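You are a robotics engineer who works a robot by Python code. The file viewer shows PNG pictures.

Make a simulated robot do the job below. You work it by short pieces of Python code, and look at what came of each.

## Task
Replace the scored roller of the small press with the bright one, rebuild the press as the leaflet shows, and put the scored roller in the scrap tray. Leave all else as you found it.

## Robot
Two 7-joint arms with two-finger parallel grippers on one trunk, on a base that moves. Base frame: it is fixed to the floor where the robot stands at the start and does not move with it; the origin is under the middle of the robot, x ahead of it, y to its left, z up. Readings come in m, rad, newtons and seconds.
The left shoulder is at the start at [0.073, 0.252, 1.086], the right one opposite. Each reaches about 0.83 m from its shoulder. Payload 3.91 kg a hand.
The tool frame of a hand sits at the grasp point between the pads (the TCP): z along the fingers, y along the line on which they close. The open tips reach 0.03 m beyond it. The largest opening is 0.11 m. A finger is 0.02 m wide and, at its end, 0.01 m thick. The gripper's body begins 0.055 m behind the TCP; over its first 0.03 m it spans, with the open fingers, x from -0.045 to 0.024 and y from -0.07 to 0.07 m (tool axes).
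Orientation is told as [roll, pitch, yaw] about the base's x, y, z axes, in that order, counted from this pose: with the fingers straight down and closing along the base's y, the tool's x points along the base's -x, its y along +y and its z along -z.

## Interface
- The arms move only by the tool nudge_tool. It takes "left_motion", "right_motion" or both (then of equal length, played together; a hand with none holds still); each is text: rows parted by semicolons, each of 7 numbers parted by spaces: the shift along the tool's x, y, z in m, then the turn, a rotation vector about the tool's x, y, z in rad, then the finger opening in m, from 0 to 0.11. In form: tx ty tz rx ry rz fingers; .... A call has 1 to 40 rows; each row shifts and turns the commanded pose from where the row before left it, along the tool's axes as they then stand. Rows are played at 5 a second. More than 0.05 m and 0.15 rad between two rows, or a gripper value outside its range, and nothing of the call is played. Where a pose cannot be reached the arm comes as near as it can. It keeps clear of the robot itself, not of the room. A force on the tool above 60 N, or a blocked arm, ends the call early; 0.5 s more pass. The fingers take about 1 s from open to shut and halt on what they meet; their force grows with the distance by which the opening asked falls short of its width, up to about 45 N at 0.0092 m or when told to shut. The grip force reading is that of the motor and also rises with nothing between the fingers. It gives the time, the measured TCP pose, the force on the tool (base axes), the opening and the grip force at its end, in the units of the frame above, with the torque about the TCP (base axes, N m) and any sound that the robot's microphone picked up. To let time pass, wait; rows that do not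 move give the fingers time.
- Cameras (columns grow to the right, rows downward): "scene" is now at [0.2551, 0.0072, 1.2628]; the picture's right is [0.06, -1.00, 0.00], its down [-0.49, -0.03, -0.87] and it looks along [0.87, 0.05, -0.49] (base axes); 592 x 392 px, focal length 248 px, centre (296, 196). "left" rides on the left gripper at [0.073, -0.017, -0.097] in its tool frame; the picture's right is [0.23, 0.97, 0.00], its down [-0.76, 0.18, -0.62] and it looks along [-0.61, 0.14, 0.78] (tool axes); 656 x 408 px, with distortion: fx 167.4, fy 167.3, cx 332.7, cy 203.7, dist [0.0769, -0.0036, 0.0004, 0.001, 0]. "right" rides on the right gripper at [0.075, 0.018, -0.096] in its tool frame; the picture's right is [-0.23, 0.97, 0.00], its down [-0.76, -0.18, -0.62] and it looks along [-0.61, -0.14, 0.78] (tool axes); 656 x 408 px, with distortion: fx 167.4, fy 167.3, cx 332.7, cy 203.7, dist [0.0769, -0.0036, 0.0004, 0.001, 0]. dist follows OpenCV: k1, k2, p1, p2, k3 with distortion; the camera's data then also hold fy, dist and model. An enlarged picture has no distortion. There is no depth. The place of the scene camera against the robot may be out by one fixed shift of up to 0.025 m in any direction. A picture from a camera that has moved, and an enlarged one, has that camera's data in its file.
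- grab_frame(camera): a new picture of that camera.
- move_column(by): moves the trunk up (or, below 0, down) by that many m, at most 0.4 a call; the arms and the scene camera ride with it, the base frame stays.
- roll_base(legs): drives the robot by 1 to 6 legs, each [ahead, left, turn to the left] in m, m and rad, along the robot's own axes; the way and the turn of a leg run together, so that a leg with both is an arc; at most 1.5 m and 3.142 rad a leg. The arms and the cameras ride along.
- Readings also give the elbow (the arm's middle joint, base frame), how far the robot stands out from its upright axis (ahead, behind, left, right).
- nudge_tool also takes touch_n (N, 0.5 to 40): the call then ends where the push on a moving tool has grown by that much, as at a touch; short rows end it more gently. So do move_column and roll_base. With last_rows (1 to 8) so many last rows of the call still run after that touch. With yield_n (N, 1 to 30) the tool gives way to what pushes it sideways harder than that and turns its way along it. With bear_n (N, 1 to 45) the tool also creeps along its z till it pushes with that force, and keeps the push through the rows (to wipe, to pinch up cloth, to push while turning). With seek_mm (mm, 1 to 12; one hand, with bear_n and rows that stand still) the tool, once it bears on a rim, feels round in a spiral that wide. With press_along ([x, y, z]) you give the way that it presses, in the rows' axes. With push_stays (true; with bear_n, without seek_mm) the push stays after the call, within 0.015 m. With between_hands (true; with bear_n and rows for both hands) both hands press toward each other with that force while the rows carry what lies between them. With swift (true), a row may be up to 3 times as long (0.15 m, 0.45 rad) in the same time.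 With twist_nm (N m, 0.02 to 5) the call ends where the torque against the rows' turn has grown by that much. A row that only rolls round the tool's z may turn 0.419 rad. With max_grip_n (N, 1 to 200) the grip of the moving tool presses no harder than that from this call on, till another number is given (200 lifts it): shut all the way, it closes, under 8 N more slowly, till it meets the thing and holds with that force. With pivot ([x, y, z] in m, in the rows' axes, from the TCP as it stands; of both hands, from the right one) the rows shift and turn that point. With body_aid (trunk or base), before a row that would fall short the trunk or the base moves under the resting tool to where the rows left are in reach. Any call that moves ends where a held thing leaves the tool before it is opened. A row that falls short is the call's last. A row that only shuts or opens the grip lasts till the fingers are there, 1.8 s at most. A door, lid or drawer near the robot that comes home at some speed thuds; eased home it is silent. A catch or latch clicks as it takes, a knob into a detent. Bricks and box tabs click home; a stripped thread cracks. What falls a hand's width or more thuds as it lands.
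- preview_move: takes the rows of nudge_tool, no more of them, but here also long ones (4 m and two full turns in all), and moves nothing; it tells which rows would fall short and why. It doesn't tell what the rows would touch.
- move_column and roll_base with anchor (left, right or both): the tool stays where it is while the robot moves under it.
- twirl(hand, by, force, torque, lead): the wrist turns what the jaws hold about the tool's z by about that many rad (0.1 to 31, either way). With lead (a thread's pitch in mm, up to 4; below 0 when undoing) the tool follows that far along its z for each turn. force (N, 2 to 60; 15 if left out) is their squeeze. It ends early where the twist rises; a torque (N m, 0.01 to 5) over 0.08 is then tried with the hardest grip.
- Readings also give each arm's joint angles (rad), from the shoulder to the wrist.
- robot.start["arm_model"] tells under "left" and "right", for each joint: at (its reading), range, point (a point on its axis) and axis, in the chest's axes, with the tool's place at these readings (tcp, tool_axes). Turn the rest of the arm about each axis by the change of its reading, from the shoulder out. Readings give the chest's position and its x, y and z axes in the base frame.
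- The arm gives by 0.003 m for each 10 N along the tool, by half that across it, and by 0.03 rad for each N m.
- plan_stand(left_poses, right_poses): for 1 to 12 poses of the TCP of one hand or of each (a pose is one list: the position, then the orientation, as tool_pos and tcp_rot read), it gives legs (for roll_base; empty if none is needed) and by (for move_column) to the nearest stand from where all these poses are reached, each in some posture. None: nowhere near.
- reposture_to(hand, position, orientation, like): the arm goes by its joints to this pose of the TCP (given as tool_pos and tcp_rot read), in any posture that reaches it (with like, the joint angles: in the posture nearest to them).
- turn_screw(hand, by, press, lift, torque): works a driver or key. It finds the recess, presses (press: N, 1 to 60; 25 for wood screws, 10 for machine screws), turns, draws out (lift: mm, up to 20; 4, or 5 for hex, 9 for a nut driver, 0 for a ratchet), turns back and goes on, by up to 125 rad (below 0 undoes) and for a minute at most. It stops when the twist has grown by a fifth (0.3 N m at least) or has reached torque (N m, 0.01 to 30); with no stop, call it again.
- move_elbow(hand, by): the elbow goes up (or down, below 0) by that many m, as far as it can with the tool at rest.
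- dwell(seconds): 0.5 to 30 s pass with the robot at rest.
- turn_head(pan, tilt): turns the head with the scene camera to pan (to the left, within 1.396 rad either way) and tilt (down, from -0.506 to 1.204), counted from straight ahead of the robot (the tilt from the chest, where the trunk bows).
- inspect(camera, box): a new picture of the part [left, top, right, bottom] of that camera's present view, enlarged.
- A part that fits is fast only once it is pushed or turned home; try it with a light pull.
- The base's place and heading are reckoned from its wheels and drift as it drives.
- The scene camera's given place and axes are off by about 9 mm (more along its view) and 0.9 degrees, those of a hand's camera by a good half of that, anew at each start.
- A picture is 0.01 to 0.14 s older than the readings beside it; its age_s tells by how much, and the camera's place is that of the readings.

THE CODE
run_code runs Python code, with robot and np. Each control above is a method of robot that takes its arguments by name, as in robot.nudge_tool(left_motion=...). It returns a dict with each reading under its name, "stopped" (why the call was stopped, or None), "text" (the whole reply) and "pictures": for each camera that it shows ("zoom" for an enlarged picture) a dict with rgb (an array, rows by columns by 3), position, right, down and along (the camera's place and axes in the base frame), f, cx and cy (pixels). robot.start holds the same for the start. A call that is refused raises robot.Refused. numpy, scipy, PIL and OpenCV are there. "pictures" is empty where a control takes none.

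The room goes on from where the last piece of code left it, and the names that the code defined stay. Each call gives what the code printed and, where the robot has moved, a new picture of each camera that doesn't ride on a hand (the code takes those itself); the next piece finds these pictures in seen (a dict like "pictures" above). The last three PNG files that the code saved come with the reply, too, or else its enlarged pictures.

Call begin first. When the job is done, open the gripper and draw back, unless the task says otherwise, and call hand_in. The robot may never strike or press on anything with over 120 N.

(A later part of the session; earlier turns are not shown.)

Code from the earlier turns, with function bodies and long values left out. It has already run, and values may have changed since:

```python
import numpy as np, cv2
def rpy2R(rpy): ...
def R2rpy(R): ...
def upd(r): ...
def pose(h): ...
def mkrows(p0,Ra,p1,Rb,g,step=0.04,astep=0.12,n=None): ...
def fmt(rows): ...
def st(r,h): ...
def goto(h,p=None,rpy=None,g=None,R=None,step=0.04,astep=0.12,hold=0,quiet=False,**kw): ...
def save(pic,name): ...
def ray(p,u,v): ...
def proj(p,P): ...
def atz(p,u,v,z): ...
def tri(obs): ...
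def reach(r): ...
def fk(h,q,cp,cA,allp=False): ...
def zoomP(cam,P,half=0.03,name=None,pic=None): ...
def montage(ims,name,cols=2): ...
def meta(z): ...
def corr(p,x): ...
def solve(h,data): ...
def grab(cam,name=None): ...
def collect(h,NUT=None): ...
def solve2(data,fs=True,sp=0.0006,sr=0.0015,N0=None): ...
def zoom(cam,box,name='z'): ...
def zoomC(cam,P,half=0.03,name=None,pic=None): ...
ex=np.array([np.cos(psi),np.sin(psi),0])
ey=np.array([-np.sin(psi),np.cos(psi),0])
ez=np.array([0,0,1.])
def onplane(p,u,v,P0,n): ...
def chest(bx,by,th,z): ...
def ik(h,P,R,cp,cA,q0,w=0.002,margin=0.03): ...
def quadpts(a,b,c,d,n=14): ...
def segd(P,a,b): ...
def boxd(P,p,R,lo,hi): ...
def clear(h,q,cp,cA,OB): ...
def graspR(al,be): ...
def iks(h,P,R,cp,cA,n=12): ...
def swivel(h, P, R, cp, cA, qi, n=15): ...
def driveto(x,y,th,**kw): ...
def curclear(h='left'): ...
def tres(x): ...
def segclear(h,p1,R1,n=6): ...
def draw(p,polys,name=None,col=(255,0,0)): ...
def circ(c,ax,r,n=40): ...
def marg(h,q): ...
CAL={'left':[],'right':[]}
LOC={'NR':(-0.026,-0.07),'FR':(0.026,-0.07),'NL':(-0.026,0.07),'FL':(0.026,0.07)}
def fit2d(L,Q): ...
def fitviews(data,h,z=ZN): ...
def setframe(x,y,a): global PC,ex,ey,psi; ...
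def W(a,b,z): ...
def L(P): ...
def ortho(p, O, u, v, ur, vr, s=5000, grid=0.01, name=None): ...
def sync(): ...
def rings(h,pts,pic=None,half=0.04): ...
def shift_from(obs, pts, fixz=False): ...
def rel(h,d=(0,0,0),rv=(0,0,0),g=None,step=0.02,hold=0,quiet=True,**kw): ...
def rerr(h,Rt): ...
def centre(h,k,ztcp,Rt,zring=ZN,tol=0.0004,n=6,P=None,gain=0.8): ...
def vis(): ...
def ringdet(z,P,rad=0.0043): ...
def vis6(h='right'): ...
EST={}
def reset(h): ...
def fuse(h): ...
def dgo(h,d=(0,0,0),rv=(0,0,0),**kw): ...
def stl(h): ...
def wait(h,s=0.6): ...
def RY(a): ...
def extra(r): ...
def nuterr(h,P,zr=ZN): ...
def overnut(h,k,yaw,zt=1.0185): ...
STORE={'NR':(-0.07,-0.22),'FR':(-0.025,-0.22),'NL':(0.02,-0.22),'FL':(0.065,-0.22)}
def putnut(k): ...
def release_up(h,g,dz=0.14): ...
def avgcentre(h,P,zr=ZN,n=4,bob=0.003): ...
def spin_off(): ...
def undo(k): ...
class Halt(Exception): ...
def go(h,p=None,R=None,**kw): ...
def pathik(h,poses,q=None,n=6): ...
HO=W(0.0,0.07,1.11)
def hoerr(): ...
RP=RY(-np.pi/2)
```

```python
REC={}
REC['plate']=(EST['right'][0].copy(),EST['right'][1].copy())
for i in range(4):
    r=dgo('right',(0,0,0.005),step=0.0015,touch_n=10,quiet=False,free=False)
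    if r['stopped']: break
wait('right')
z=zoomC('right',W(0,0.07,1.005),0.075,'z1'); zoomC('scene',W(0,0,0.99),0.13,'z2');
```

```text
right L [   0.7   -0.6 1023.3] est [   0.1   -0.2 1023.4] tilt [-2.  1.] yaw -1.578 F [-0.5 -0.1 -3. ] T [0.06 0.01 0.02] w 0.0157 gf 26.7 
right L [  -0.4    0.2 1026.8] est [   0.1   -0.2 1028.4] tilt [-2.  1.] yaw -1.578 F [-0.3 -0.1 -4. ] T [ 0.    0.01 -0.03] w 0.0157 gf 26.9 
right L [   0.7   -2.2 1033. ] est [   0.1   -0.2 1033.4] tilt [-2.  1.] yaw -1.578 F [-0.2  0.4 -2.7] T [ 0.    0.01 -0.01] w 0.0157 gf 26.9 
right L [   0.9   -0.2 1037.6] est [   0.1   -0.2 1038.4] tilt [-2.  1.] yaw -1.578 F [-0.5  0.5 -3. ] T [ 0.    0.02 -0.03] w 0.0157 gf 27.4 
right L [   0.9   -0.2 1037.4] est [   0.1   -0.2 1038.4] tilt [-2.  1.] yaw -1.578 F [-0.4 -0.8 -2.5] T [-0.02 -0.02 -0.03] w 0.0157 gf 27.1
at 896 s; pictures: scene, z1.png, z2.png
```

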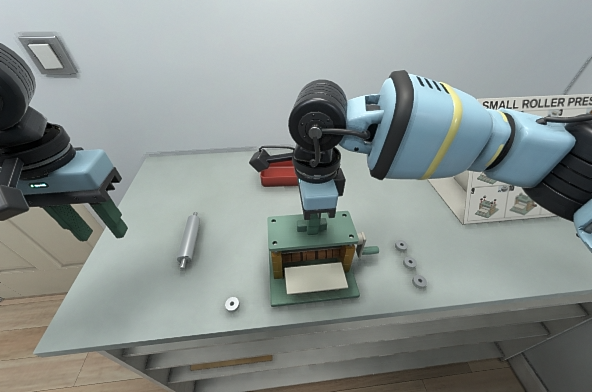

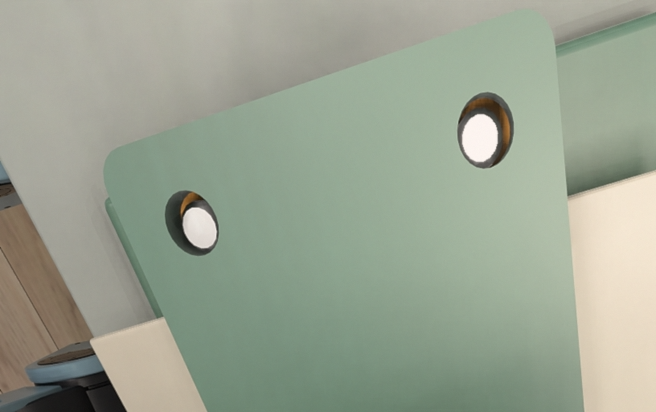

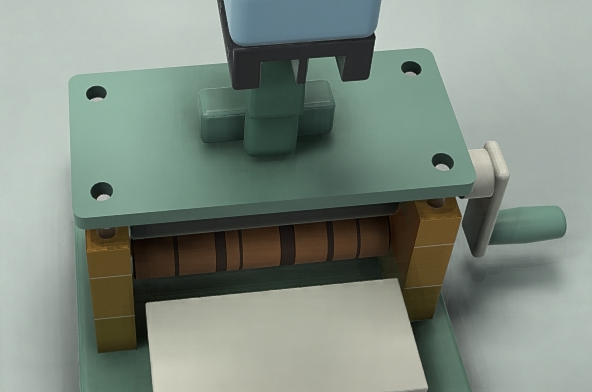

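```python
dgo('right',(0,0,0.035),step=0.01)
STORE['plate']=(0.15,-0.16)
pathik('right',[(W(0.15,-0.16,1.07),RP),(W(0.15,-0.16,0.92),RP)])
go('right',W(0.15,-0.16,1.07),step=0.02); go('right',W(0.15,-0.16,0.96),step=0.02); go('right',W(0.15,-0.16,0.935),step=0.01)
r=go('right',W(0.15,-0.16,0.912),step=0.001,touch_n=3.5); wait('right')
zoomC('scene',W(0,0,0.96),0.13,'z2');
```

```text
right [ 1.88  0.49 -1.46  1.12 -1.61  1.68 -0.99] err 0.0 marg 0.31 elb [-0.12 -0.3   1.23]
right [ 1.66  0.46 -1.53  1.05 -1.71  1.44 -1.02] err 0.0 marg 0.36 elb [-0.12 -0.29  1.16]
right L [ 150.3 -159.1  920.4] est [ 150.3 -159.1  920.4] tilt [-2.  1.] yaw -1.578 F [-0.5  0.6 -2.5] T [-0.05 -0.01  0.03] w 0.0157 gf 27.3 STOP stopped in row 17 (right hand): the force on the tool changed by as mu
right L [ 150.4 -159.1  920.4] est [ 150.3 -159.1  920.4] tilt [-2.  1.] yaw -1.578 F [-0.1  0.3 -2.5] T [-0.03 -0.06  0.02] w 0.0157 gf 27.5
at 907 s; pictures: scene, z2.png
```

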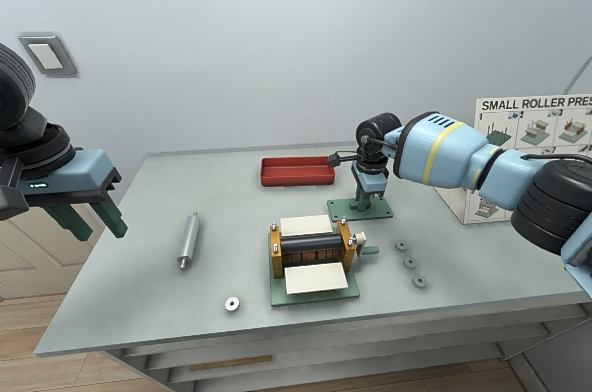

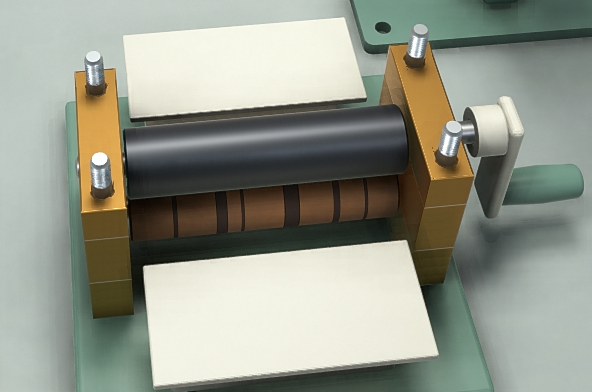

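```python
REC['plate_store']=EST['right'][0].copy()
release_up('right',0.035,0.15)
def circfit(z,P,rad,search=0.003,n=None,s=20000,ret=False,pol=0):
    # find a circle of this radius in the level plane through P; returns its centre (world)
    u,v=(ex,ey) if n is None else n
    hw=rad+search+0.001; a=np.arange(-hw,hw+1e-9,1/s); A,B=np.meshgrid(a,a)
    uv=proj(z,np.array(P)+np.outer(A.ravel(),u)+np.outer(B.ravel(),v)).astype(np.float32)
    im=cv2.remap(z['rgb'].astype(np.float32),uv[:,0].reshape(A.shape),uv[:,1].reshape(A.shape),cv2.INTER_LINEAR,borderMode=cv2.BORDER_REPLICATE)
    im=cv2.GaussianBlur(im,(0,0),2.5); gx=cv2.Sobel(im,cv2.CV_32F,1,0); gy=cv2.Sobel(im,cv2.CV_32F,0,1)
    t=np.linspace(0,2*np.pi,72,endpoint=False); k=int(search*s); c0=len(a)//2; best=None
    sc=np.zeros((2*k+1,2*k+1))
    for ti in t:
        dx,dy=int(round(rad*s*np.cos(ti))),int(round(rad*s*np.sin(ti)))
        sl=(slice(c0+dy-k,c0+dy+k+1),slice(c0+dx-k,c0+dx+k+1))
        g=gx[sl]*np.cos(ti)+gy[sl]*np.sin(ti); tg=-gx[sl]*np.sin(ti)+gy[sl]*np.cos(ti)
        m=np.linalg.norm(g,axis=2) if pol==0 else np.maximum(pol*g.sum(2)/1.73,0)
        sc+=np.sqrt(np.maximum(m-2*np.linalg.norm(tg,axis=2),0))
    j,i=np.unravel_index(sc.argmax(),sc.shape); X=np.array(P)+a[c0+i-k]*u+a[c0+j-k]*v
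    return X,sc.max()/72
ZS=0.998
STUD={k:W(*LOC[k],ZS) for k in LOC}
go('right',W(0.01,0,1.09),RY(0),g=0.09); sync()
ims=[]
for k in LOC:
    z=zoomC('right',STUD[k],0.03); X,sc=circfit(z,STUD[k],0.003,pol=-1); print(k,(L(X)*1000).round(1),round(sc,1)); ims.append(draw(z,[circ(X,ez,0.003)]))
montage(ims,'m')
```

```text
NR [-25.4 -69.  998. ] 8.3
FR [ 26.5 -68.9 998. ] 9.6
NL [-25.4  70.7 998. ] 14.3
FL [ 26.6  70.7 998. ] 7.8
at 914 s; pictures: scene, m.png
```

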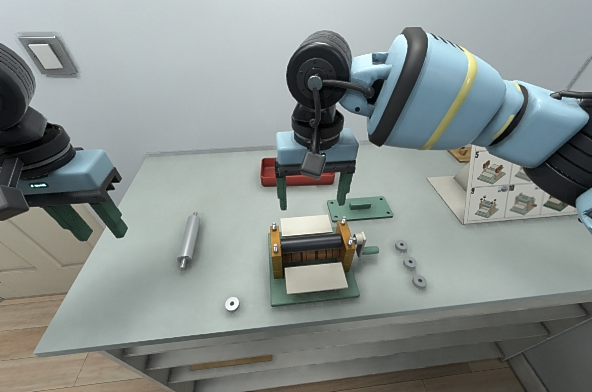

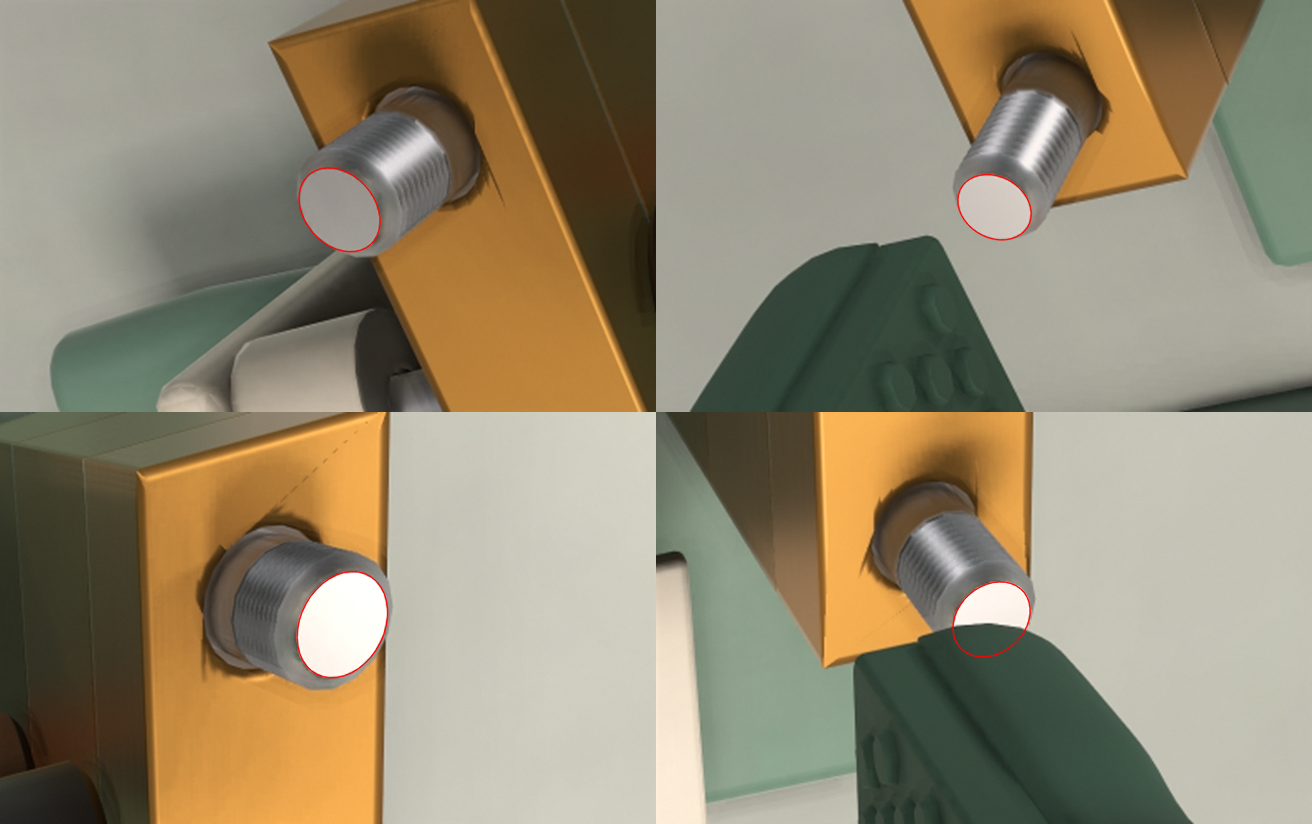

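```python
def takeblock(h,b,ztcp,ztop,R,force=30,g=0.09):
    go(h,W(0,b,1.07),R,g=g)
    for zz in np.linspace(1.05,ztcp+0.012,4): go(h,W(0,b,zz))
    r=go(h,W(0,b,ztcp),step=0.003,touch_n=4)
    if r['stopped']: raise Halt('touch')
    go(h,g=0.0,max_grip_n=force,hold=3,free=False); wait(h)
def draw_up(h,dist,tn=10):
    n=int(round(dist/0.007))
    for i in range(n):
        r=dgo(h,(0,0,dist/n),step=0.002,touch_n=tn,quiet=False,free=False)
        if r['stopped']: raise Halt('drag')
takeblock('right',-0.07,0.991,0.977,RP)
z1=zoomC('right',W(0,-0.07,0.977),0.07,'z1')
draw_up('right',0.049)
z2=zoomC('right',W(0,-0.07,1.02),0.07,'z2');
```

```text
right L [ -1.1 -69.7 990.5] est [ -0.3 -69.9 990.9] tilt [ 2. -3.] yaw -1.565 F [-0.1  1.   0.8] T [-0.01  0.02 -0.02] w 0.0714 gf 26.1 
right L [ -1.4 -68.9 996.5] est [ -0.3 -69.9 997.9] tilt [ 2. -3.] yaw -1.565 F [ 0.4 -0.4 -2.5] T [ 0.01 -0.   -0.03] w 0.0714 gf 26.1 
right L [   0.   -68.8 1005.7] est [  -0.3  -69.9 1004.9] tilt [ 2. -1.] yaw -1.565 F [-0.2 -0.2 -2.7] T [-0.03 -0.01  0.01] w 0.0714 gf 26.2 
right L [  -0.8  -70.5 1013.2] est [  -0.3  -69.9 1011.9] tilt [ 2. -1.] yaw -1.565 F [-0.2  0.1 -2.7] T [-0.   -0.02 -0.02] w 0.0714 gf 26.1 
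right L [  -0.4  -70.7 1019.9] est [  -0.3  -69.9 1018.9] tilt [ 2. -3.] yaw -1.565 F [ 0.4  0.1 -1.7] T [ 0.    0.02 -0.01] w 0.0714 gf 26.2 
right L [  -0.1  -70.8 1026.2] est [  -0.3  -69.9 1025.9] tilt [ 2. -1.] yaw -1.565 F [-0.3  0.1 -2.1] T [ 0.02 -0.   -0.01] w 0.0714 gf 25.6 
right L [  -0.4  -69.6 1033.2] est [  -0.3  -69.9 1032.9] tilt [ 2. -1.] yaw -1.565 F [-0.9  0.  -1.3] T [-0.   -0.02  0.03] w 0.0714 gf 25.9 
right L [   0.6  -69.8 1041.2] est [  -0.3  -69.9 1039.9] tilt [ 2. -3.] yaw -1.565 F [-0.1 -0.1 -2.1] T [ 0.02  0.01 -0.03] w 0.0714 gf 25.9
at 931 s; pictures: scene, z1.png, z2.png
```

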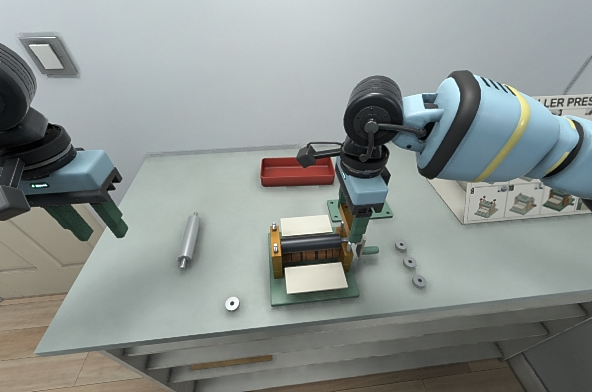

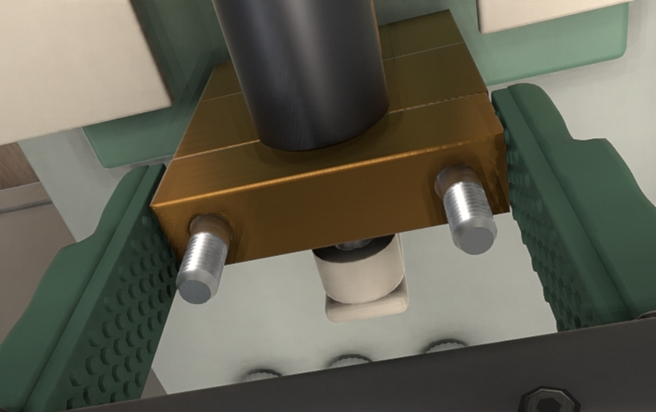

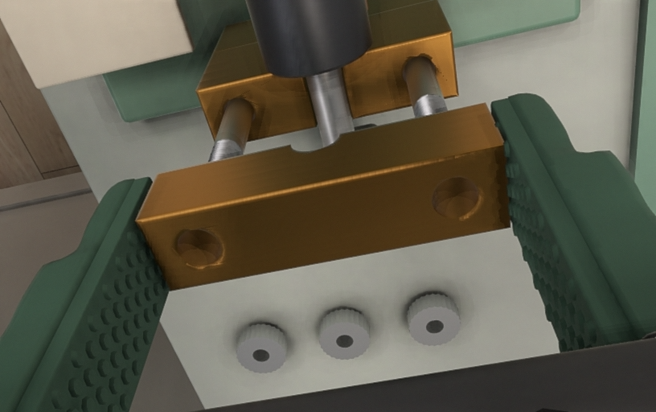

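```python
def putdown(h,a,b,ztouch,R=None,tn=3.5,zt=1.07):
    go(h,W(*L(EST[h][0])[:2],zt),step=0.012)
    go(h,W(a,b,zt),R,step=0.02); go(h,W(a,b,ztouch+0.045),step=0.02); go(h,W(a,b,ztouch+0.012),step=0.01)
    r=go(h,W(a,b,ztouch-0.008),step=0.001,touch_n=tn); wait(h)
    if not r['stopped']: raise Halt('no touch')
STORE['capR']=(-0.03,-0.275); STORE['capL']=(-0.03,-0.325)
putdown('right',*STORE['capR'],0.915); release_up('right',0.088,0.15)
takeblock('right',0.07,0.991,0.977,RP)
draw_up('right',0.049)
z2=zoomC('right',W(0,0.07,1.02),0.07,'z2');
```

```text
right L [ -29.6 -274.3  911.6] est [ -29.6 -274.3  911.6] tilt [ 2. -1.] yaw -1.565 F [ 0.2  0.1 -2.5] T [0.02 0.03 0.01] w 0.0714 gf 25.8 STOP stopped in row 17 (right hand): the force on the tool changed by as mu
right L [ -29.4 -274.4  911.4] est [ -29.6 -274.3  911.6] tilt [ 2. -3.] yaw -1.565 F [-0.2 -0.3 -0.3] T [-0.01  0.04 -0.01] w 0.0714 gf 25.9 
right L [  1.5  69.8 991.8] est [  0.3  69.9 991.2] tilt [-2.  1.] yaw -1.575 F [ 0.   0.1 -0.3] T [-0.02 -0.01 -0.02] w 0.0713 gf 27.1 
right L [ -0.5  71.3 996.8] est [  0.3  69.9 998.2] tilt [-3.  3.] yaw -1.571 F [ 0.7  4.5 -2.6] T [0.04 0.01 0.1 ] w 0.0713 gf 27.2 
right L [   0.1   70.4 1004.7] est [   0.3   69.9 1005.2] tilt [-3.  3.] yaw -1.571 F [-0.1  3.7 -3.3] T [0.04 0.   0.12] w 0.0713 gf 26.8 
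right L [   0.2   70.3 1010.5] est [   0.3   69.9 1012.2] tilt [-3.  3.] yaw -1.571 F [ 0.1  2.8 -2.9] T [0.13 0.04 0.11] w 0.0713 gf 26.5 
right L [   0.8   68.7 1019. ] est [   0.3   69.9 1019.2] tilt [0. 3.] yaw -1.574 F [ 1.1  2.4 -3.8] T [0.08 0.04 0.04] w 0.0713 gf 26.7 
right L [   0.    70.3 1026.4] est [   0.3   69.9 1026.2] tilt [1. 1.] yaw -1.576 F [ 0.3  1.3 -2.7] T [0.03 0.02 0.02] w 0.0713 gf 26.4 
right L [   1.    68.9 1034.4] est [   0.3   69.9 1033.2] tilt [1. 1.] yaw -1.576 F [ 0.3  0.4 -1.7] T [0.   0.   0.01] w 0.0713 gf 26.7 
right L [  -0.3   69.9 1041.7] est [   0.3   69.9 1040.2] tilt [1. 1.] yaw -1.576 F [ 0.1 -0.3 -1.8] T [-0.01 -0.02  0.  ] w 0.0713 gf 26.8
at 963 s; pictures: scene, z2.png
```

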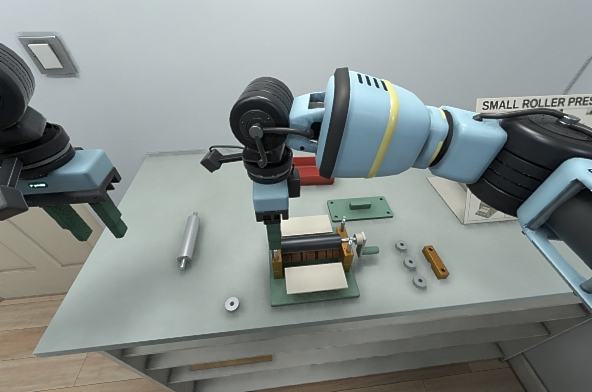

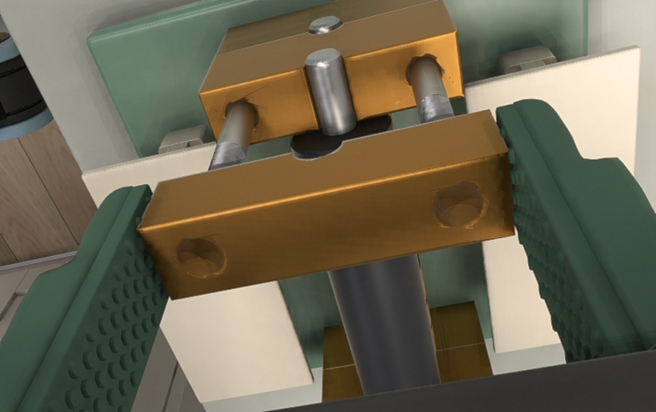

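```python
putdown('right',*STORE['capL'],0.913); release_up('right',0.088,0.16)
go('right',W(0,-0.06,1.08),RP,g=0.06); sync()
z=zoomC('right',W(0,-0.03,0.95),0.17,'z1')
ortho(z,W(0,0,0.957),-ey,ex,(-0.09,0.16),(-0.07,0.07),s=4000,name='o1')
ortho(z,W(0,0,0.938),-ey,ex,(-0.09,0.16),(-0.07,0.07),s=4000,name='o2');
```

```text
right L [ -28.8 -326.5  913. ] est [ -28.8 -326.5  913. ] tilt [1. 1.] yaw -1.576 F [ 0.3  1.  -1.5] T [ 0.03 -0.   -0.04] w 0.0713 gf 26.9 STOP stopped in row 15 (right hand): the force on the tool changed by as mu
right L [ -28.8 -326.6  912.7] est [ -28.8 -326.5  913. ] tilt [1. 1.] yaw -1.576 F [-0.1 -0.2 -0.8] T [0.04 0.05 0.01] w 0.0713 gf 26.7
at 981 s; pictures: scene, z1.png, o1.png, o2.png
```

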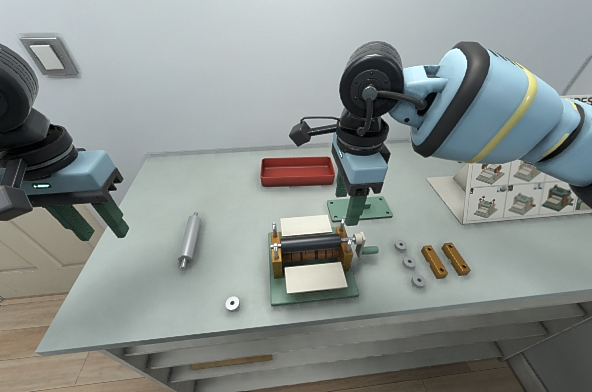

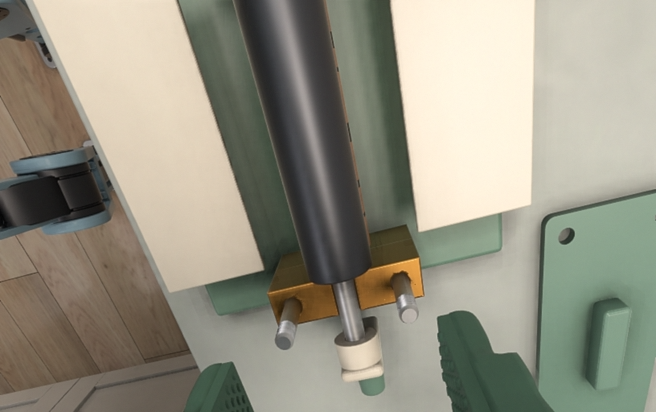

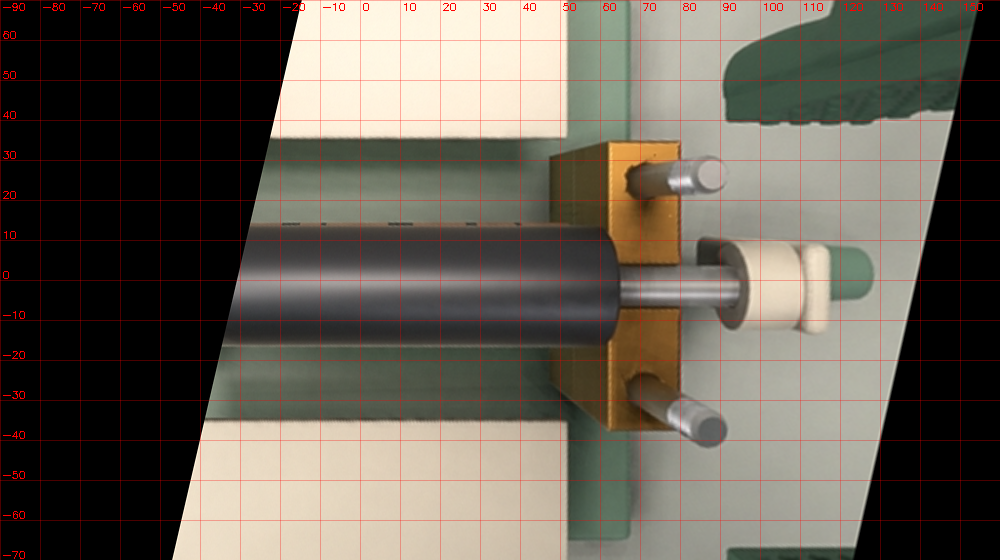

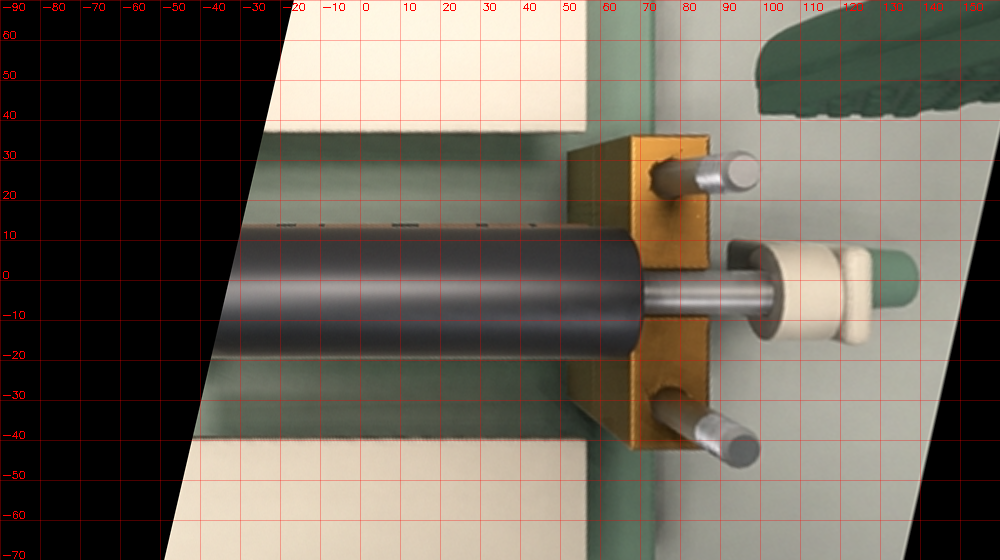

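```python
takeblock('right',-0.008,0.974,0.972,RP,force=45,g=0.045)
REC['upper']=(EST['right'][0].copy(),EST['right'][1].copy())
zu0=zoomC('right',W(0,0.06,0.957),0.06,'z1'); REC['upper_img']=zu0; REC['upper_pose']=pose('right')
for i in range(3):
    r=dgo('right',(0,0,0.005),step=0.002,touch_n=16,quiet=False,free=False)
    if r['stopped']: break
wait('right')
zoomC('scene',W(0,-0.03,0.96),0.15,'z2'); zu1=zoomC('right',W(0,0.06,0.97),0.06,'z3');
```

```text
right L [  1.2  -9.2 972.9] est [  0.2  -8.2 973.8] tilt [-3. -1.] yaw -1.569 F [0.6 0.4 0.7] T [ 0.02  0.02 -0.02] w 0.0291 gf 45.0 
right L [  0.4  -8.6 976.5] est [  0.2  -8.2 978.8] tilt [-3. -1.] yaw -1.569 F [ 1.9  0.3 -7.3] T [ 0.01 -0.    0.06] w 0.0291 gf 45.1 
right L [ -0.   -9.5 982.5] est [  0.2  -8.2 983.8] tilt [-3. -1.] yaw -1.569 F [-0.2 -0.6 -8.3] T [-0.01  0.    0.  ] w 0.0291 gf 44.5 
right L [  0.2 -10.  989.3] est [  0.2  -8.2 988.8] tilt [-3. -1.] yaw -1.569 F [ 0.4 -0.5 -7.3] T [0.   0.01 0.03] w 0.0291 gf 45.0 
right L [  0.4 -10.2 989.2] est [  0.2  -8.2 988.8] tilt [-3. -1.] yaw -1.569 F [ 0.5  0.  -7.2] T [-0.01 -0.02 -0.02] w 0.0291 gf 45.3
at 992 s; pictures: scene, z1.png, z2.png, z3.png
```

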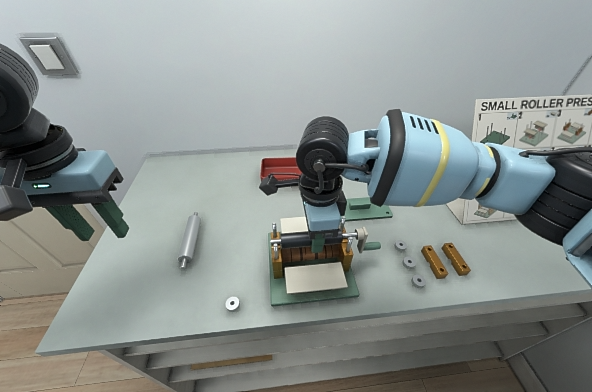

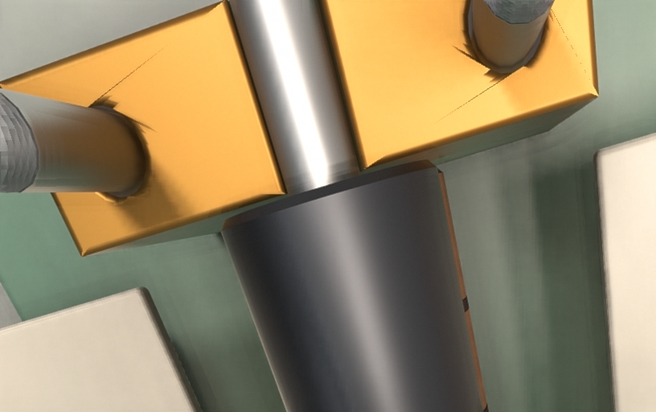

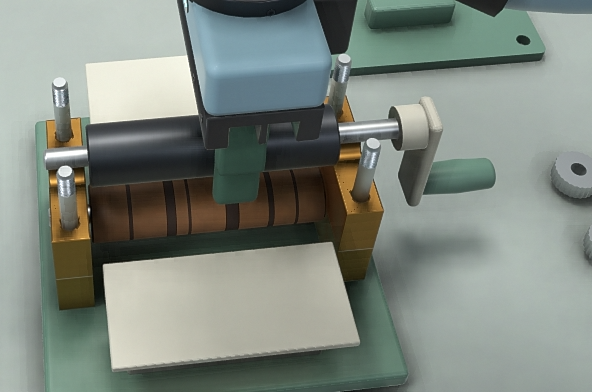

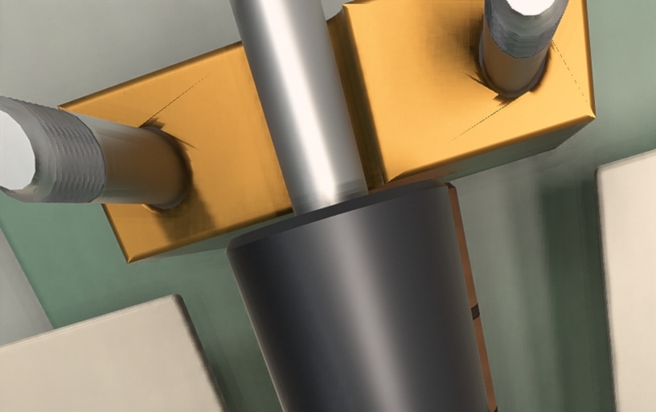

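```python
go('right',W(0,-0.008,1.05),step=0.008)
go('right',W(-0.04,-0.29,1.05),step=0.015); go('right',W(-0.04,-0.29,1.0),step=0.01,quiet=False)
pathik('left',[(W(0,0.07,1.07),RP),(W(0,0.07,0.965),RP),(W(0,-0.07,1.07),RP),(W(0,-0.07,0.965),RP),(W(-0.05,0.22,0.92),RP),(W(-0.05,0.34,0.92),RP),(W(0.08,0.38,0.91),RY(0))])
CAL['left']=[]
def studs(h,ks=LOC):
    p=grab(h); o={}
    for k in ks:
        uv=proj(p,STUD[k])[0]
        if not(15<uv[0]<640 and 10<uv[1]<215): continue
        z=zoomC(h,STUD[k],0.03,pic=p); X,sc=circfit(z,STUD[k],0.003,pol=-1,search=0.004); o[k]=(L(X)[:2]-LOC[k],sc)
    print({k:((v[0]*1000).round(1).tolist(),round(float(v[1]),1)) for k,v in o.items()}); return o
for P in [(0,0.02,1.09),(0,0,1.08),(0,-0.02,1.09),(0,0.01,1.07)]:
    go('left',W(*P),RP,g=0.09); sync(); studs('left')
grab('left','h1');
```

```text
right L [ -42.8 -291.5  998.6] est [ -40.6 -290.3  999.7] tilt [-3. -1.] yaw -1.569 F [-0.1  0.9 -7.5] T [-0.05 -0.03  0.01] w 0.0291 gf 45.0 
left [ 1.94  0.21 -1.57  1.6   1.66 -1.59 -0.14] err 0.0 marg 0.38 elb [-0.07  0.37  1.25]
left [ 1.79  0.21 -1.69  1.59  1.51 -1.44 -0.14] err 0.0 marg 0.44 elb [-0.07  0.37  1.2 ]
left [ 1.94 -0.23 -1.56  1.09  1.64 -1.6  -0.21] err 0.0 marg 0.17 elb [-0.09  0.22  1.25]
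left [ 1.77 -0.24 -1.68  1.07  1.54 -1.46 -0.22] err 0.0 marg 0.16 elb [-0.09  0.22  1.19]
left [ 1.76  0.66 -1.82  2.02  1.37 -1.33 -0.13] err 0.0 marg 0.33 elb [-0.12  0.51  1.19]
left [ 1.79  1.   -1.86  2.1   1.36 -1.3  -0.4 ] err 0.0 marg 0.42 elb [-0.19  0.6   1.2 ]
left [ 1.74  0.84 -1.76  1.54  1.5  -1.29  0.76] err 0.0 marg 0.5 elb [-0.15  0.56  1.19]
{'NR': ([1.8, 3.2], 2.1), 'FR': ([1.1, -0.4], 2.6), 'NL': ([0.8, -0.6], 12.1), 'FL': ([0.9, -0.5], 13.1)}
{'NR': ([2.2, 2.9], 2.0), 'FR': ([1.6, -0.3], 3.3), 'NL': ([0.9, -0.3], 14.9), 'FL': ([1.1, -0.0], 13.3)}
{'NR': ([0.4, -2.1], 2.1), 'FR': ([0.6, -2.0], 4.9), 'NL': ([0.1, -1.5], 14.5), 'FL': ([0.3, -1.4], 13.6)}
{'NR': ([1.2, 3.6], 2.1), 'NL': ([0.3, -0.5], 14.0), 'FL': ([0.2, -0.4], 13.2)}
at 1008 s; pictures: scene, h1.png
```

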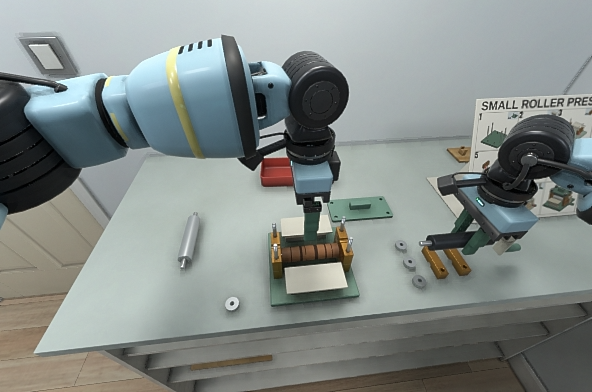

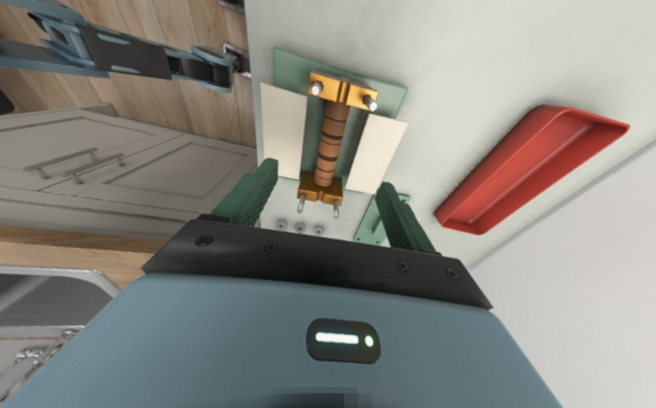

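```python
OFF={'left':np.array([0.0006,-0.0006]),'right':np.array([0.0002,0.0002])}
def WH(h,a,b,z): return W(a+OFF[h][0],b+OFF[h][1],z)
def takeblock(h,b,ztcp,R,force=30,g=0.09,a=0,zt=1.07,off=True):
    w=(lambda *x: WH(h,*x)) if off else W
    go(h,w(a,b,zt),R,g=g)
    for zz in np.linspace(min(zt-0.02,ztcp+0.08),ztcp+0.022,4): go(h,w(a,b,zz))
    r=go(h,w(a,b,ztcp),step=0.003,touch_n=4)
    if r['stopped']: raise Halt('touch')
    go(h,g=0.0,max_grip_n=force,hold=3,free=False); wait(h)
takeblock('left',0.07,0.971,RP)
z1=zoomC('left',W(0,0.07,0.957),0.07,'z1')
draw_up('left',0.091)
z2=zoomC('left',W(0,0.07,1.03),0.07,'z2');
```

```text
left L [ -0.  70. 971.] est [  0.4  69.6 970.9] tilt [ 4. -0.] yaw -1.577 F [0.8 0.6 0.3] T [ 0.03  0.1  -0.04] w 0.0715 gf 26.5 
left L [ -0.5  70.5 975.6] est [  0.4  69.6 977.9] tilt [ 4. -2.] yaw -1.577 F [ 0.1 -3.2 -3.8] T [-0.04 -0.04  0.07] w 0.0715 gf 26.4 
left L [ -0.5  69.2 982.1] est [  0.4  69.6 984.9] tilt [ 2. -2.] yaw -1.577 F [-0.9 -1.5 -2.2] T [-0.   -0.03  0.04] w 0.0715 gf 26.5 
left L [ -0.   70.1 992.3] est [  0.4  69.6 991.9] tilt [ 2. -1.] yaw -1.579 F [ 0.1 -0.  -3.2] T [ 0.02 -0.    0.05] w 0.0715 gf 26.1 
left L [  1.5  69.5 999.3] est [  0.4  69.6 998.9] tilt [ 1. -1.] yaw -1.576 F [ 0.3 -0.5 -2.8] T [-0.   -0.01 -0.03] w 0.0715 gf 26.2 
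left L [   1.    69.2 1007.4] est [   0.4   69.6 1005.9] tilt [ 1. -1.] yaw -1.576 F [ 0.8  0.9 -4. ] T [ 0.03 -0.01 -0.02] w 0.0715 gf 26.5 
left L [  -0.1   69.4 1013.4] est [   0.4   69.6 1012.9] tilt [ 1. -1.] yaw -1.576 F [ 0.2  0.2 -2.8] T [ 0.03 -0.02  0.03] w 0.0715 gf 26.3 
left L [   0.2   68.  1020.6] est [   0.4   69.6 1019.9] tilt [ 1. -1.] yaw -1.576 F [ 0.6  0.3 -3.7] T [ 0.03 -0.    0.04] w 0.0715 gf 26.0 
left L [   1.6   68.9 1028.5] est [   0.4   69.6 1026.9] tilt [-1. -1.] yaw -1.576 F [-0.9  0.1 -4.2] T [ 0.03  0.09 -0.01] w 0.0715 gf 26.4 
left L [   0.9   69.6 1035.9] est [   0.4   69.6 1033.9] tilt [ 1. -1.] yaw -1.576 F [ 0.6  0.4 -3.5] T [0.01 0.02 0.  ] w 0.0715 gf 27.1 
left L [   0.6   71.  1042.9] est [   0.4   69.6 1040.9] tilt [-1. -1.] yaw -1.576 F [-0.1  1.  -2.4] T [-0.02  0.03 -0.01] w 0.0715 gf 26.6 
left L [  -0.2   70.  1048.6] est [   0.4   69.6 1047.9] tilt [ 1. -1.] yaw -1.576 F [-0.8 -0.2 -3.5] T [0.04 0.04 0.  ] w 0.0715 gf 26.3 
left L [  -0.3   68.9 1055.8] est [   0.4   69.6 1054.9] tilt [ 1. -1.] yaw -1.576 F [ 0.1 -0.3 -2.9] T [ 0.01 -0.    0.02] w 0.0715 gf 26.1 
left L [   0.5   69.8 1063.5] est [   0.4   69.6 1061.9] tilt [-1. -1.] yaw -1.576 F [-0.   0.4 -3.5] T [-0.03 -0.03 -0.01] w 0.0715 gf 26.7
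at 1031 s; pictures: scene, z1.png, z2.png
```

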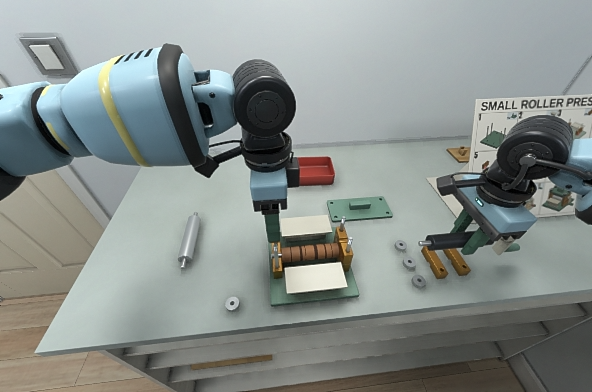

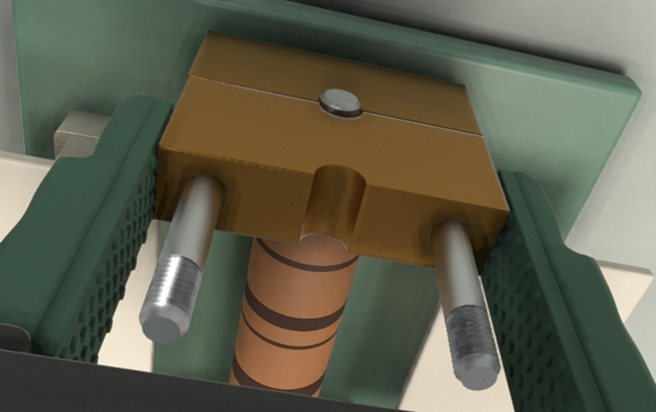

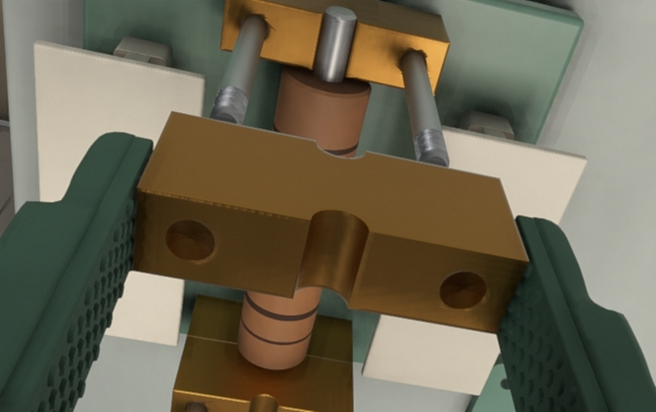

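```python
STORE['midL']=(-0.05,0.215); STORE['midR']=(-0.05,0.33)
putdown('left',*STORE['midL'],0.927,zt=1.08,tn=4); release_up('left',0.088,0.15)
takeblock('left',-0.07,0.971,RP)
draw_up('left',0.091)
z2=zoomC('left',W(0,-0.07,1.03),0.07,'z2');
```

```text
left L [-50.7 214.8 925. ] est [-50.7 214.8 925. ] tilt [ 2. -0.] yaw -1.577 F [-0.6  1.2 -2.7] T [ 0.02 -0.02  0.01] w 0.0715 gf 26.0 STOP stopped in row 17 (left hand): the force on the tool changed by as muc
left L [-50.5 214.8 926.8] est [-50.7 214.8 925. ] tilt [ 2. -1.] yaw -1.579 F [ 0.3 -0.1 -2.4] T [-0.01 -0.02  0.03] w 0.0715 gf 26.0 
left L [  0.3 -70.9 972.8] est [  0.7 -70.7 971.3] tilt [ 0. -2.] yaw -1.569 F [-0.5 -1.2 -0.5] T [-0.06 -0.   -0.02] w 0.0719 gf 25.6 
left L [  0.5 -69.9 979.8] est [  0.7 -70.7 978.3] tilt [-6.  2.] yaw -1.569 F [-4.7 -0.4 -4.4] T [0.02 0.05 0.04] w 0.0719 gf 26.3 
left L [  0.5 -71.9 985.8] est [  0.7 -70.7 985.3] tilt [-5. -0.] yaw -1.569 F [-4.4  0.6 -3.5] T [0.02 0.06 0.01] w 0.0719 gf 26.2 
left L [  1.  -71.1 992.9] est [  0.7 -70.7 992.3] tilt [-6. -0.] yaw -1.569 F [-4.4  0.2 -3.7] T [ 0.01  0.11 -0.04] w 0.0719 gf 26.0 
left L [   0.5  -69.5 1001.7] est [  0.7 -70.7 999.3] tilt [-5. -0.] yaw -1.569 F [-4.4  0.2 -4.4] T [-0.    0.04  0.04] w 0.0719 gf 26.4 
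left L [   0.7  -71.3 1008.5] est [   0.7  -70.7 1006.3] tilt [-5. -0.] yaw -1.569 F [-3.8  0.1 -3.8] T [-0.01  0.08  0.04] w 0.0719 gf 26.1 
left L [   0.5  -69.8 1014. ] est [   0.7  -70.7 1013.3] tilt [-3. -2.] yaw -1.569 F [-3.  -1.8 -4.3] T [-0.05  0.08  0.01] w 0.0719 gf 25.9 
left L [   0.8  -69.9 1022.6] est [   0.7  -70.7 1020.3] tilt [-4. -0.] yaw -1.569 F [-4.   0.5 -3.8] T [0.04 0.15 0.  ] w 0.0719 gf 26.3 
left L [   2.3  -71.1 1028.7] est [   0.7  -70.7 1027.3] tilt [-10.   1.] yaw -1.569 F [-5.7  0.9 -3.6] T [0.05 0.27 0.01] w 0.0719 gf 26.0 
left L [   1.2  -71.5 1036.7] est [   0.7  -70.7 1034.3] tilt [-8. -0.] yaw -1.57 F [-3.8  0.2 -3.1] T [-0.02  0.14  0.01] w 0.0719 gf 25.8 
left L [   1.6  -70.5 1045. ] est [   0.7  -70.7 1041.3] tilt [-8. -0.] yaw -1.57 F [-4.4 -0.3 -4.4] T [-0.01  0.15 -0.01] w 0.0719 gf 26.1 
left L [   2.4  -70.3 1052.1] est [   0.7  -70.7 1048.3] tilt [-1. -0.] yaw -1.569 F [-0.3 -0.6 -3.3] T [ 0.02  0.01 -0.01] w 0.0719 gf 26.2 
left L [   2.7  -70.9 1059.5] est [   0.7  -70.7 1055.3] tilt [-1. -0.] yaw -1.569 F [ 0.5 -0.4 -3.4] T [ 0.01 -0.01 -0.01] w 0.0719 gf 25.8 
left L [   3.1  -70.8 1066. ] est [   0.7  -70.7 1062.3] tilt [-1. -0.] yaw -1.569 F [-0.3  0.7 -2.9] T [-0.04  0.03  0.03] w 0.0719 gf 26.4
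at 1070 s; pictures: scene, z2.png
```

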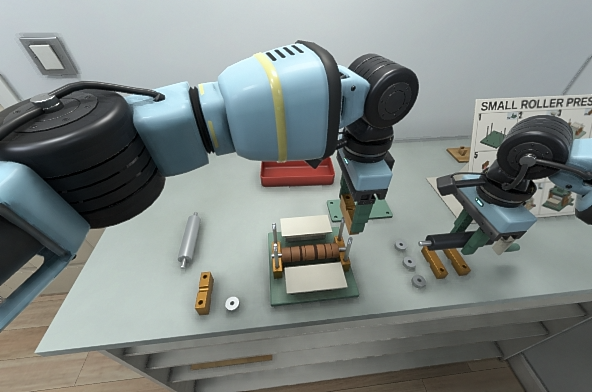

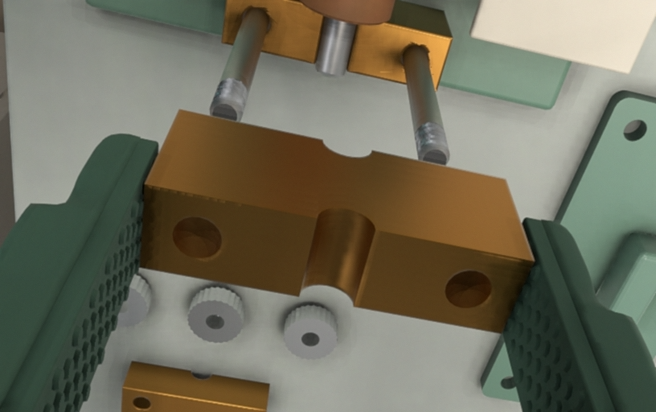

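```python
go('left',W(0,-0.07,1.08),step=0.01)
putdown('left',*STORE['midR'],0.926,zt=1.08,tn=4.5); release_up('left',0.088,0.15)
h='left'
go(h,WH(h,0,0,1.07),RP,g=0.038); sync()
z=zoomC('left',W(0,0,0.924),0.17,'z1')
ortho(z,W(0,0,0.924),-ey,ex,(-0.09,0.09),(-0.05,0.05),s=5000,name='o1')
for zz in (1.03,1.0,0.985,0.975): go(h,WH(h,0,0,zz))
stl(h); studs(h,['NL','FL']); zoomC('scene',W(0,0,0.94),0.13,'z2');
```

```text
left L [-51.2 331.  927. ] est [-51.2 331.  927. ] tilt [-1. -0.] yaw -1.569 F [ 0.5 -1.1 -2.7] T [ 0.01 -0.02  0.03] w 0.0719 gf 26.3 STOP stopped in row 18 (left hand): the force on the tool changed by as muc
left L [-51.2 331.  927. ] est [-51.2 331.  927. ] tilt [-1. -0.] yaw -1.569 F [-1.1  1.3 -2.3] T [ 0.01  0.02 -0.02] w 0.0719 gf 26.4 
left L [  1.3  -1.1 974.6] est [  0.7  -0.7 974.9] tilt [-0.  2.] yaw -1.567 F [ 0.3 -0.1  0.5] T [ 0.02 -0.01 -0.04] w 0.0374 gf 0.1 
{'NL': ([1.2, -1.0], 11.5), 'FL': ([1.3, -1.0], 14.3)}
at 1093 s; pictures: scene, z1.png, o1.png, z2.png
```

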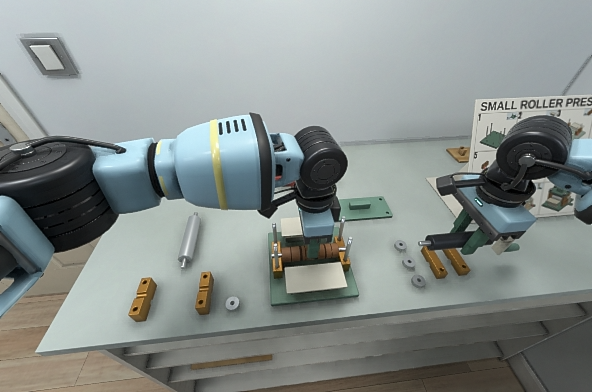

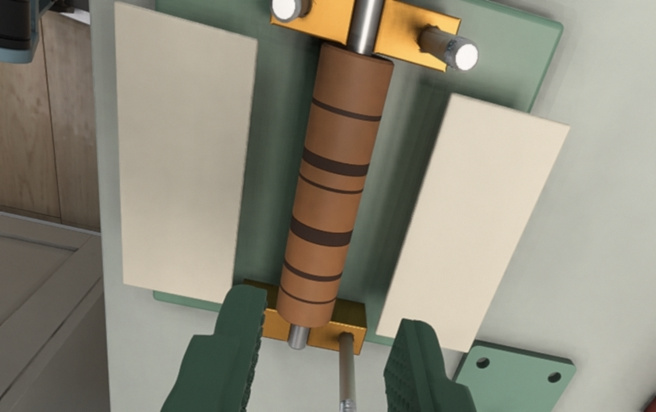

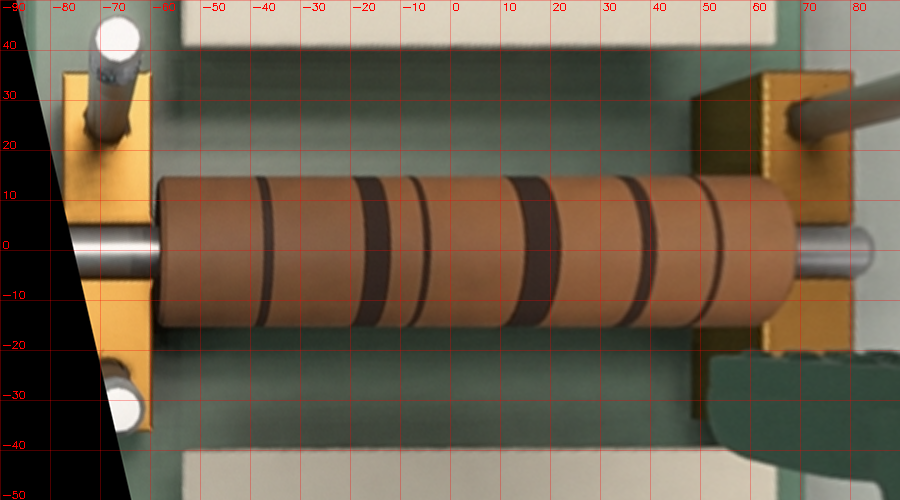

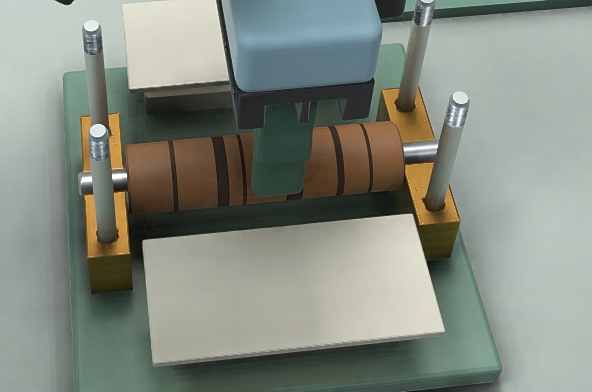

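```python
r=go(h,WH(h,0.0003,0,0.944),step=0.003,touch_n=4,quiet=False)
if r['stopped']: raise Halt('touch')
go(h,g=0.0,max_grip_n=45,hold=3,free=False); wait(h)
REC['lower_pose']=pose(h); REC['lower_img']=zoomC(h,W(0,0.06,0.924),0.06,'z1')
for i in range(3):
    r=dgo(h,(0,0,0.006),step=0.002,touch_n=15,quiet=False,free=False)
    if r['stopped']: raise Halt('drag')
go(h,WH(h,0,0,1.06),step=0.008,quiet=False)
zoomC('scene',W(0,0,0.96),0.15,'z2');
```

```text
left L [  0.9  -2.  944.3] est [  0.9  -0.9 944.1] tilt [2. 2.] yaw -1.569 F [ 0.5 -0.1  0. ] T [0.   0.01 0.02] w 0.0374 gf 0.0 
left L [  1.2  -2.2 944.1] est [  0.9  -0.9 944.1] tilt [-0.  2.] yaw -1.569 F [-0.3  0.1  0.1] T [-0.04 -0.   -0.01] w 0.0292 gf 44.8 
left L [ -0.2  -0.5 947.7] est [  0.9  -0.9 950.1] tilt [2. 2.] yaw -1.567 F [-0.3  0.1 -6.4] T [-0.   -0.02 -0.01] w 0.0292 gf 44.7 
left L [  2.   -0.8 955.5] est [  0.9  -0.9 956.1] tilt [-0.  2.] yaw -1.569 F [ 0.2 -0.5 -7. ] T [-0.02  0.01  0.03] w 0.0292 gf 44.7 
left L [  1.3   0.1 962.3] est [  0.9  -0.9 962.1] tilt [-0.  2.] yaw -1.569 F [-0.1 -0.3 -6.1] T [-0.01  0.02  0.03] w 0.0292 gf 44.5 
left L [   1.2    0.4 1057.4] est [   0.7   -0.4 1059.5] tilt [2. 2.] yaw -1.569 F [ 0.1  0.3 -6.7] T [-0.02  0.01  0.01] w 0.0292 gf 45.0
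at 1103 s; pictures: scene, z1.png, z2.png
```

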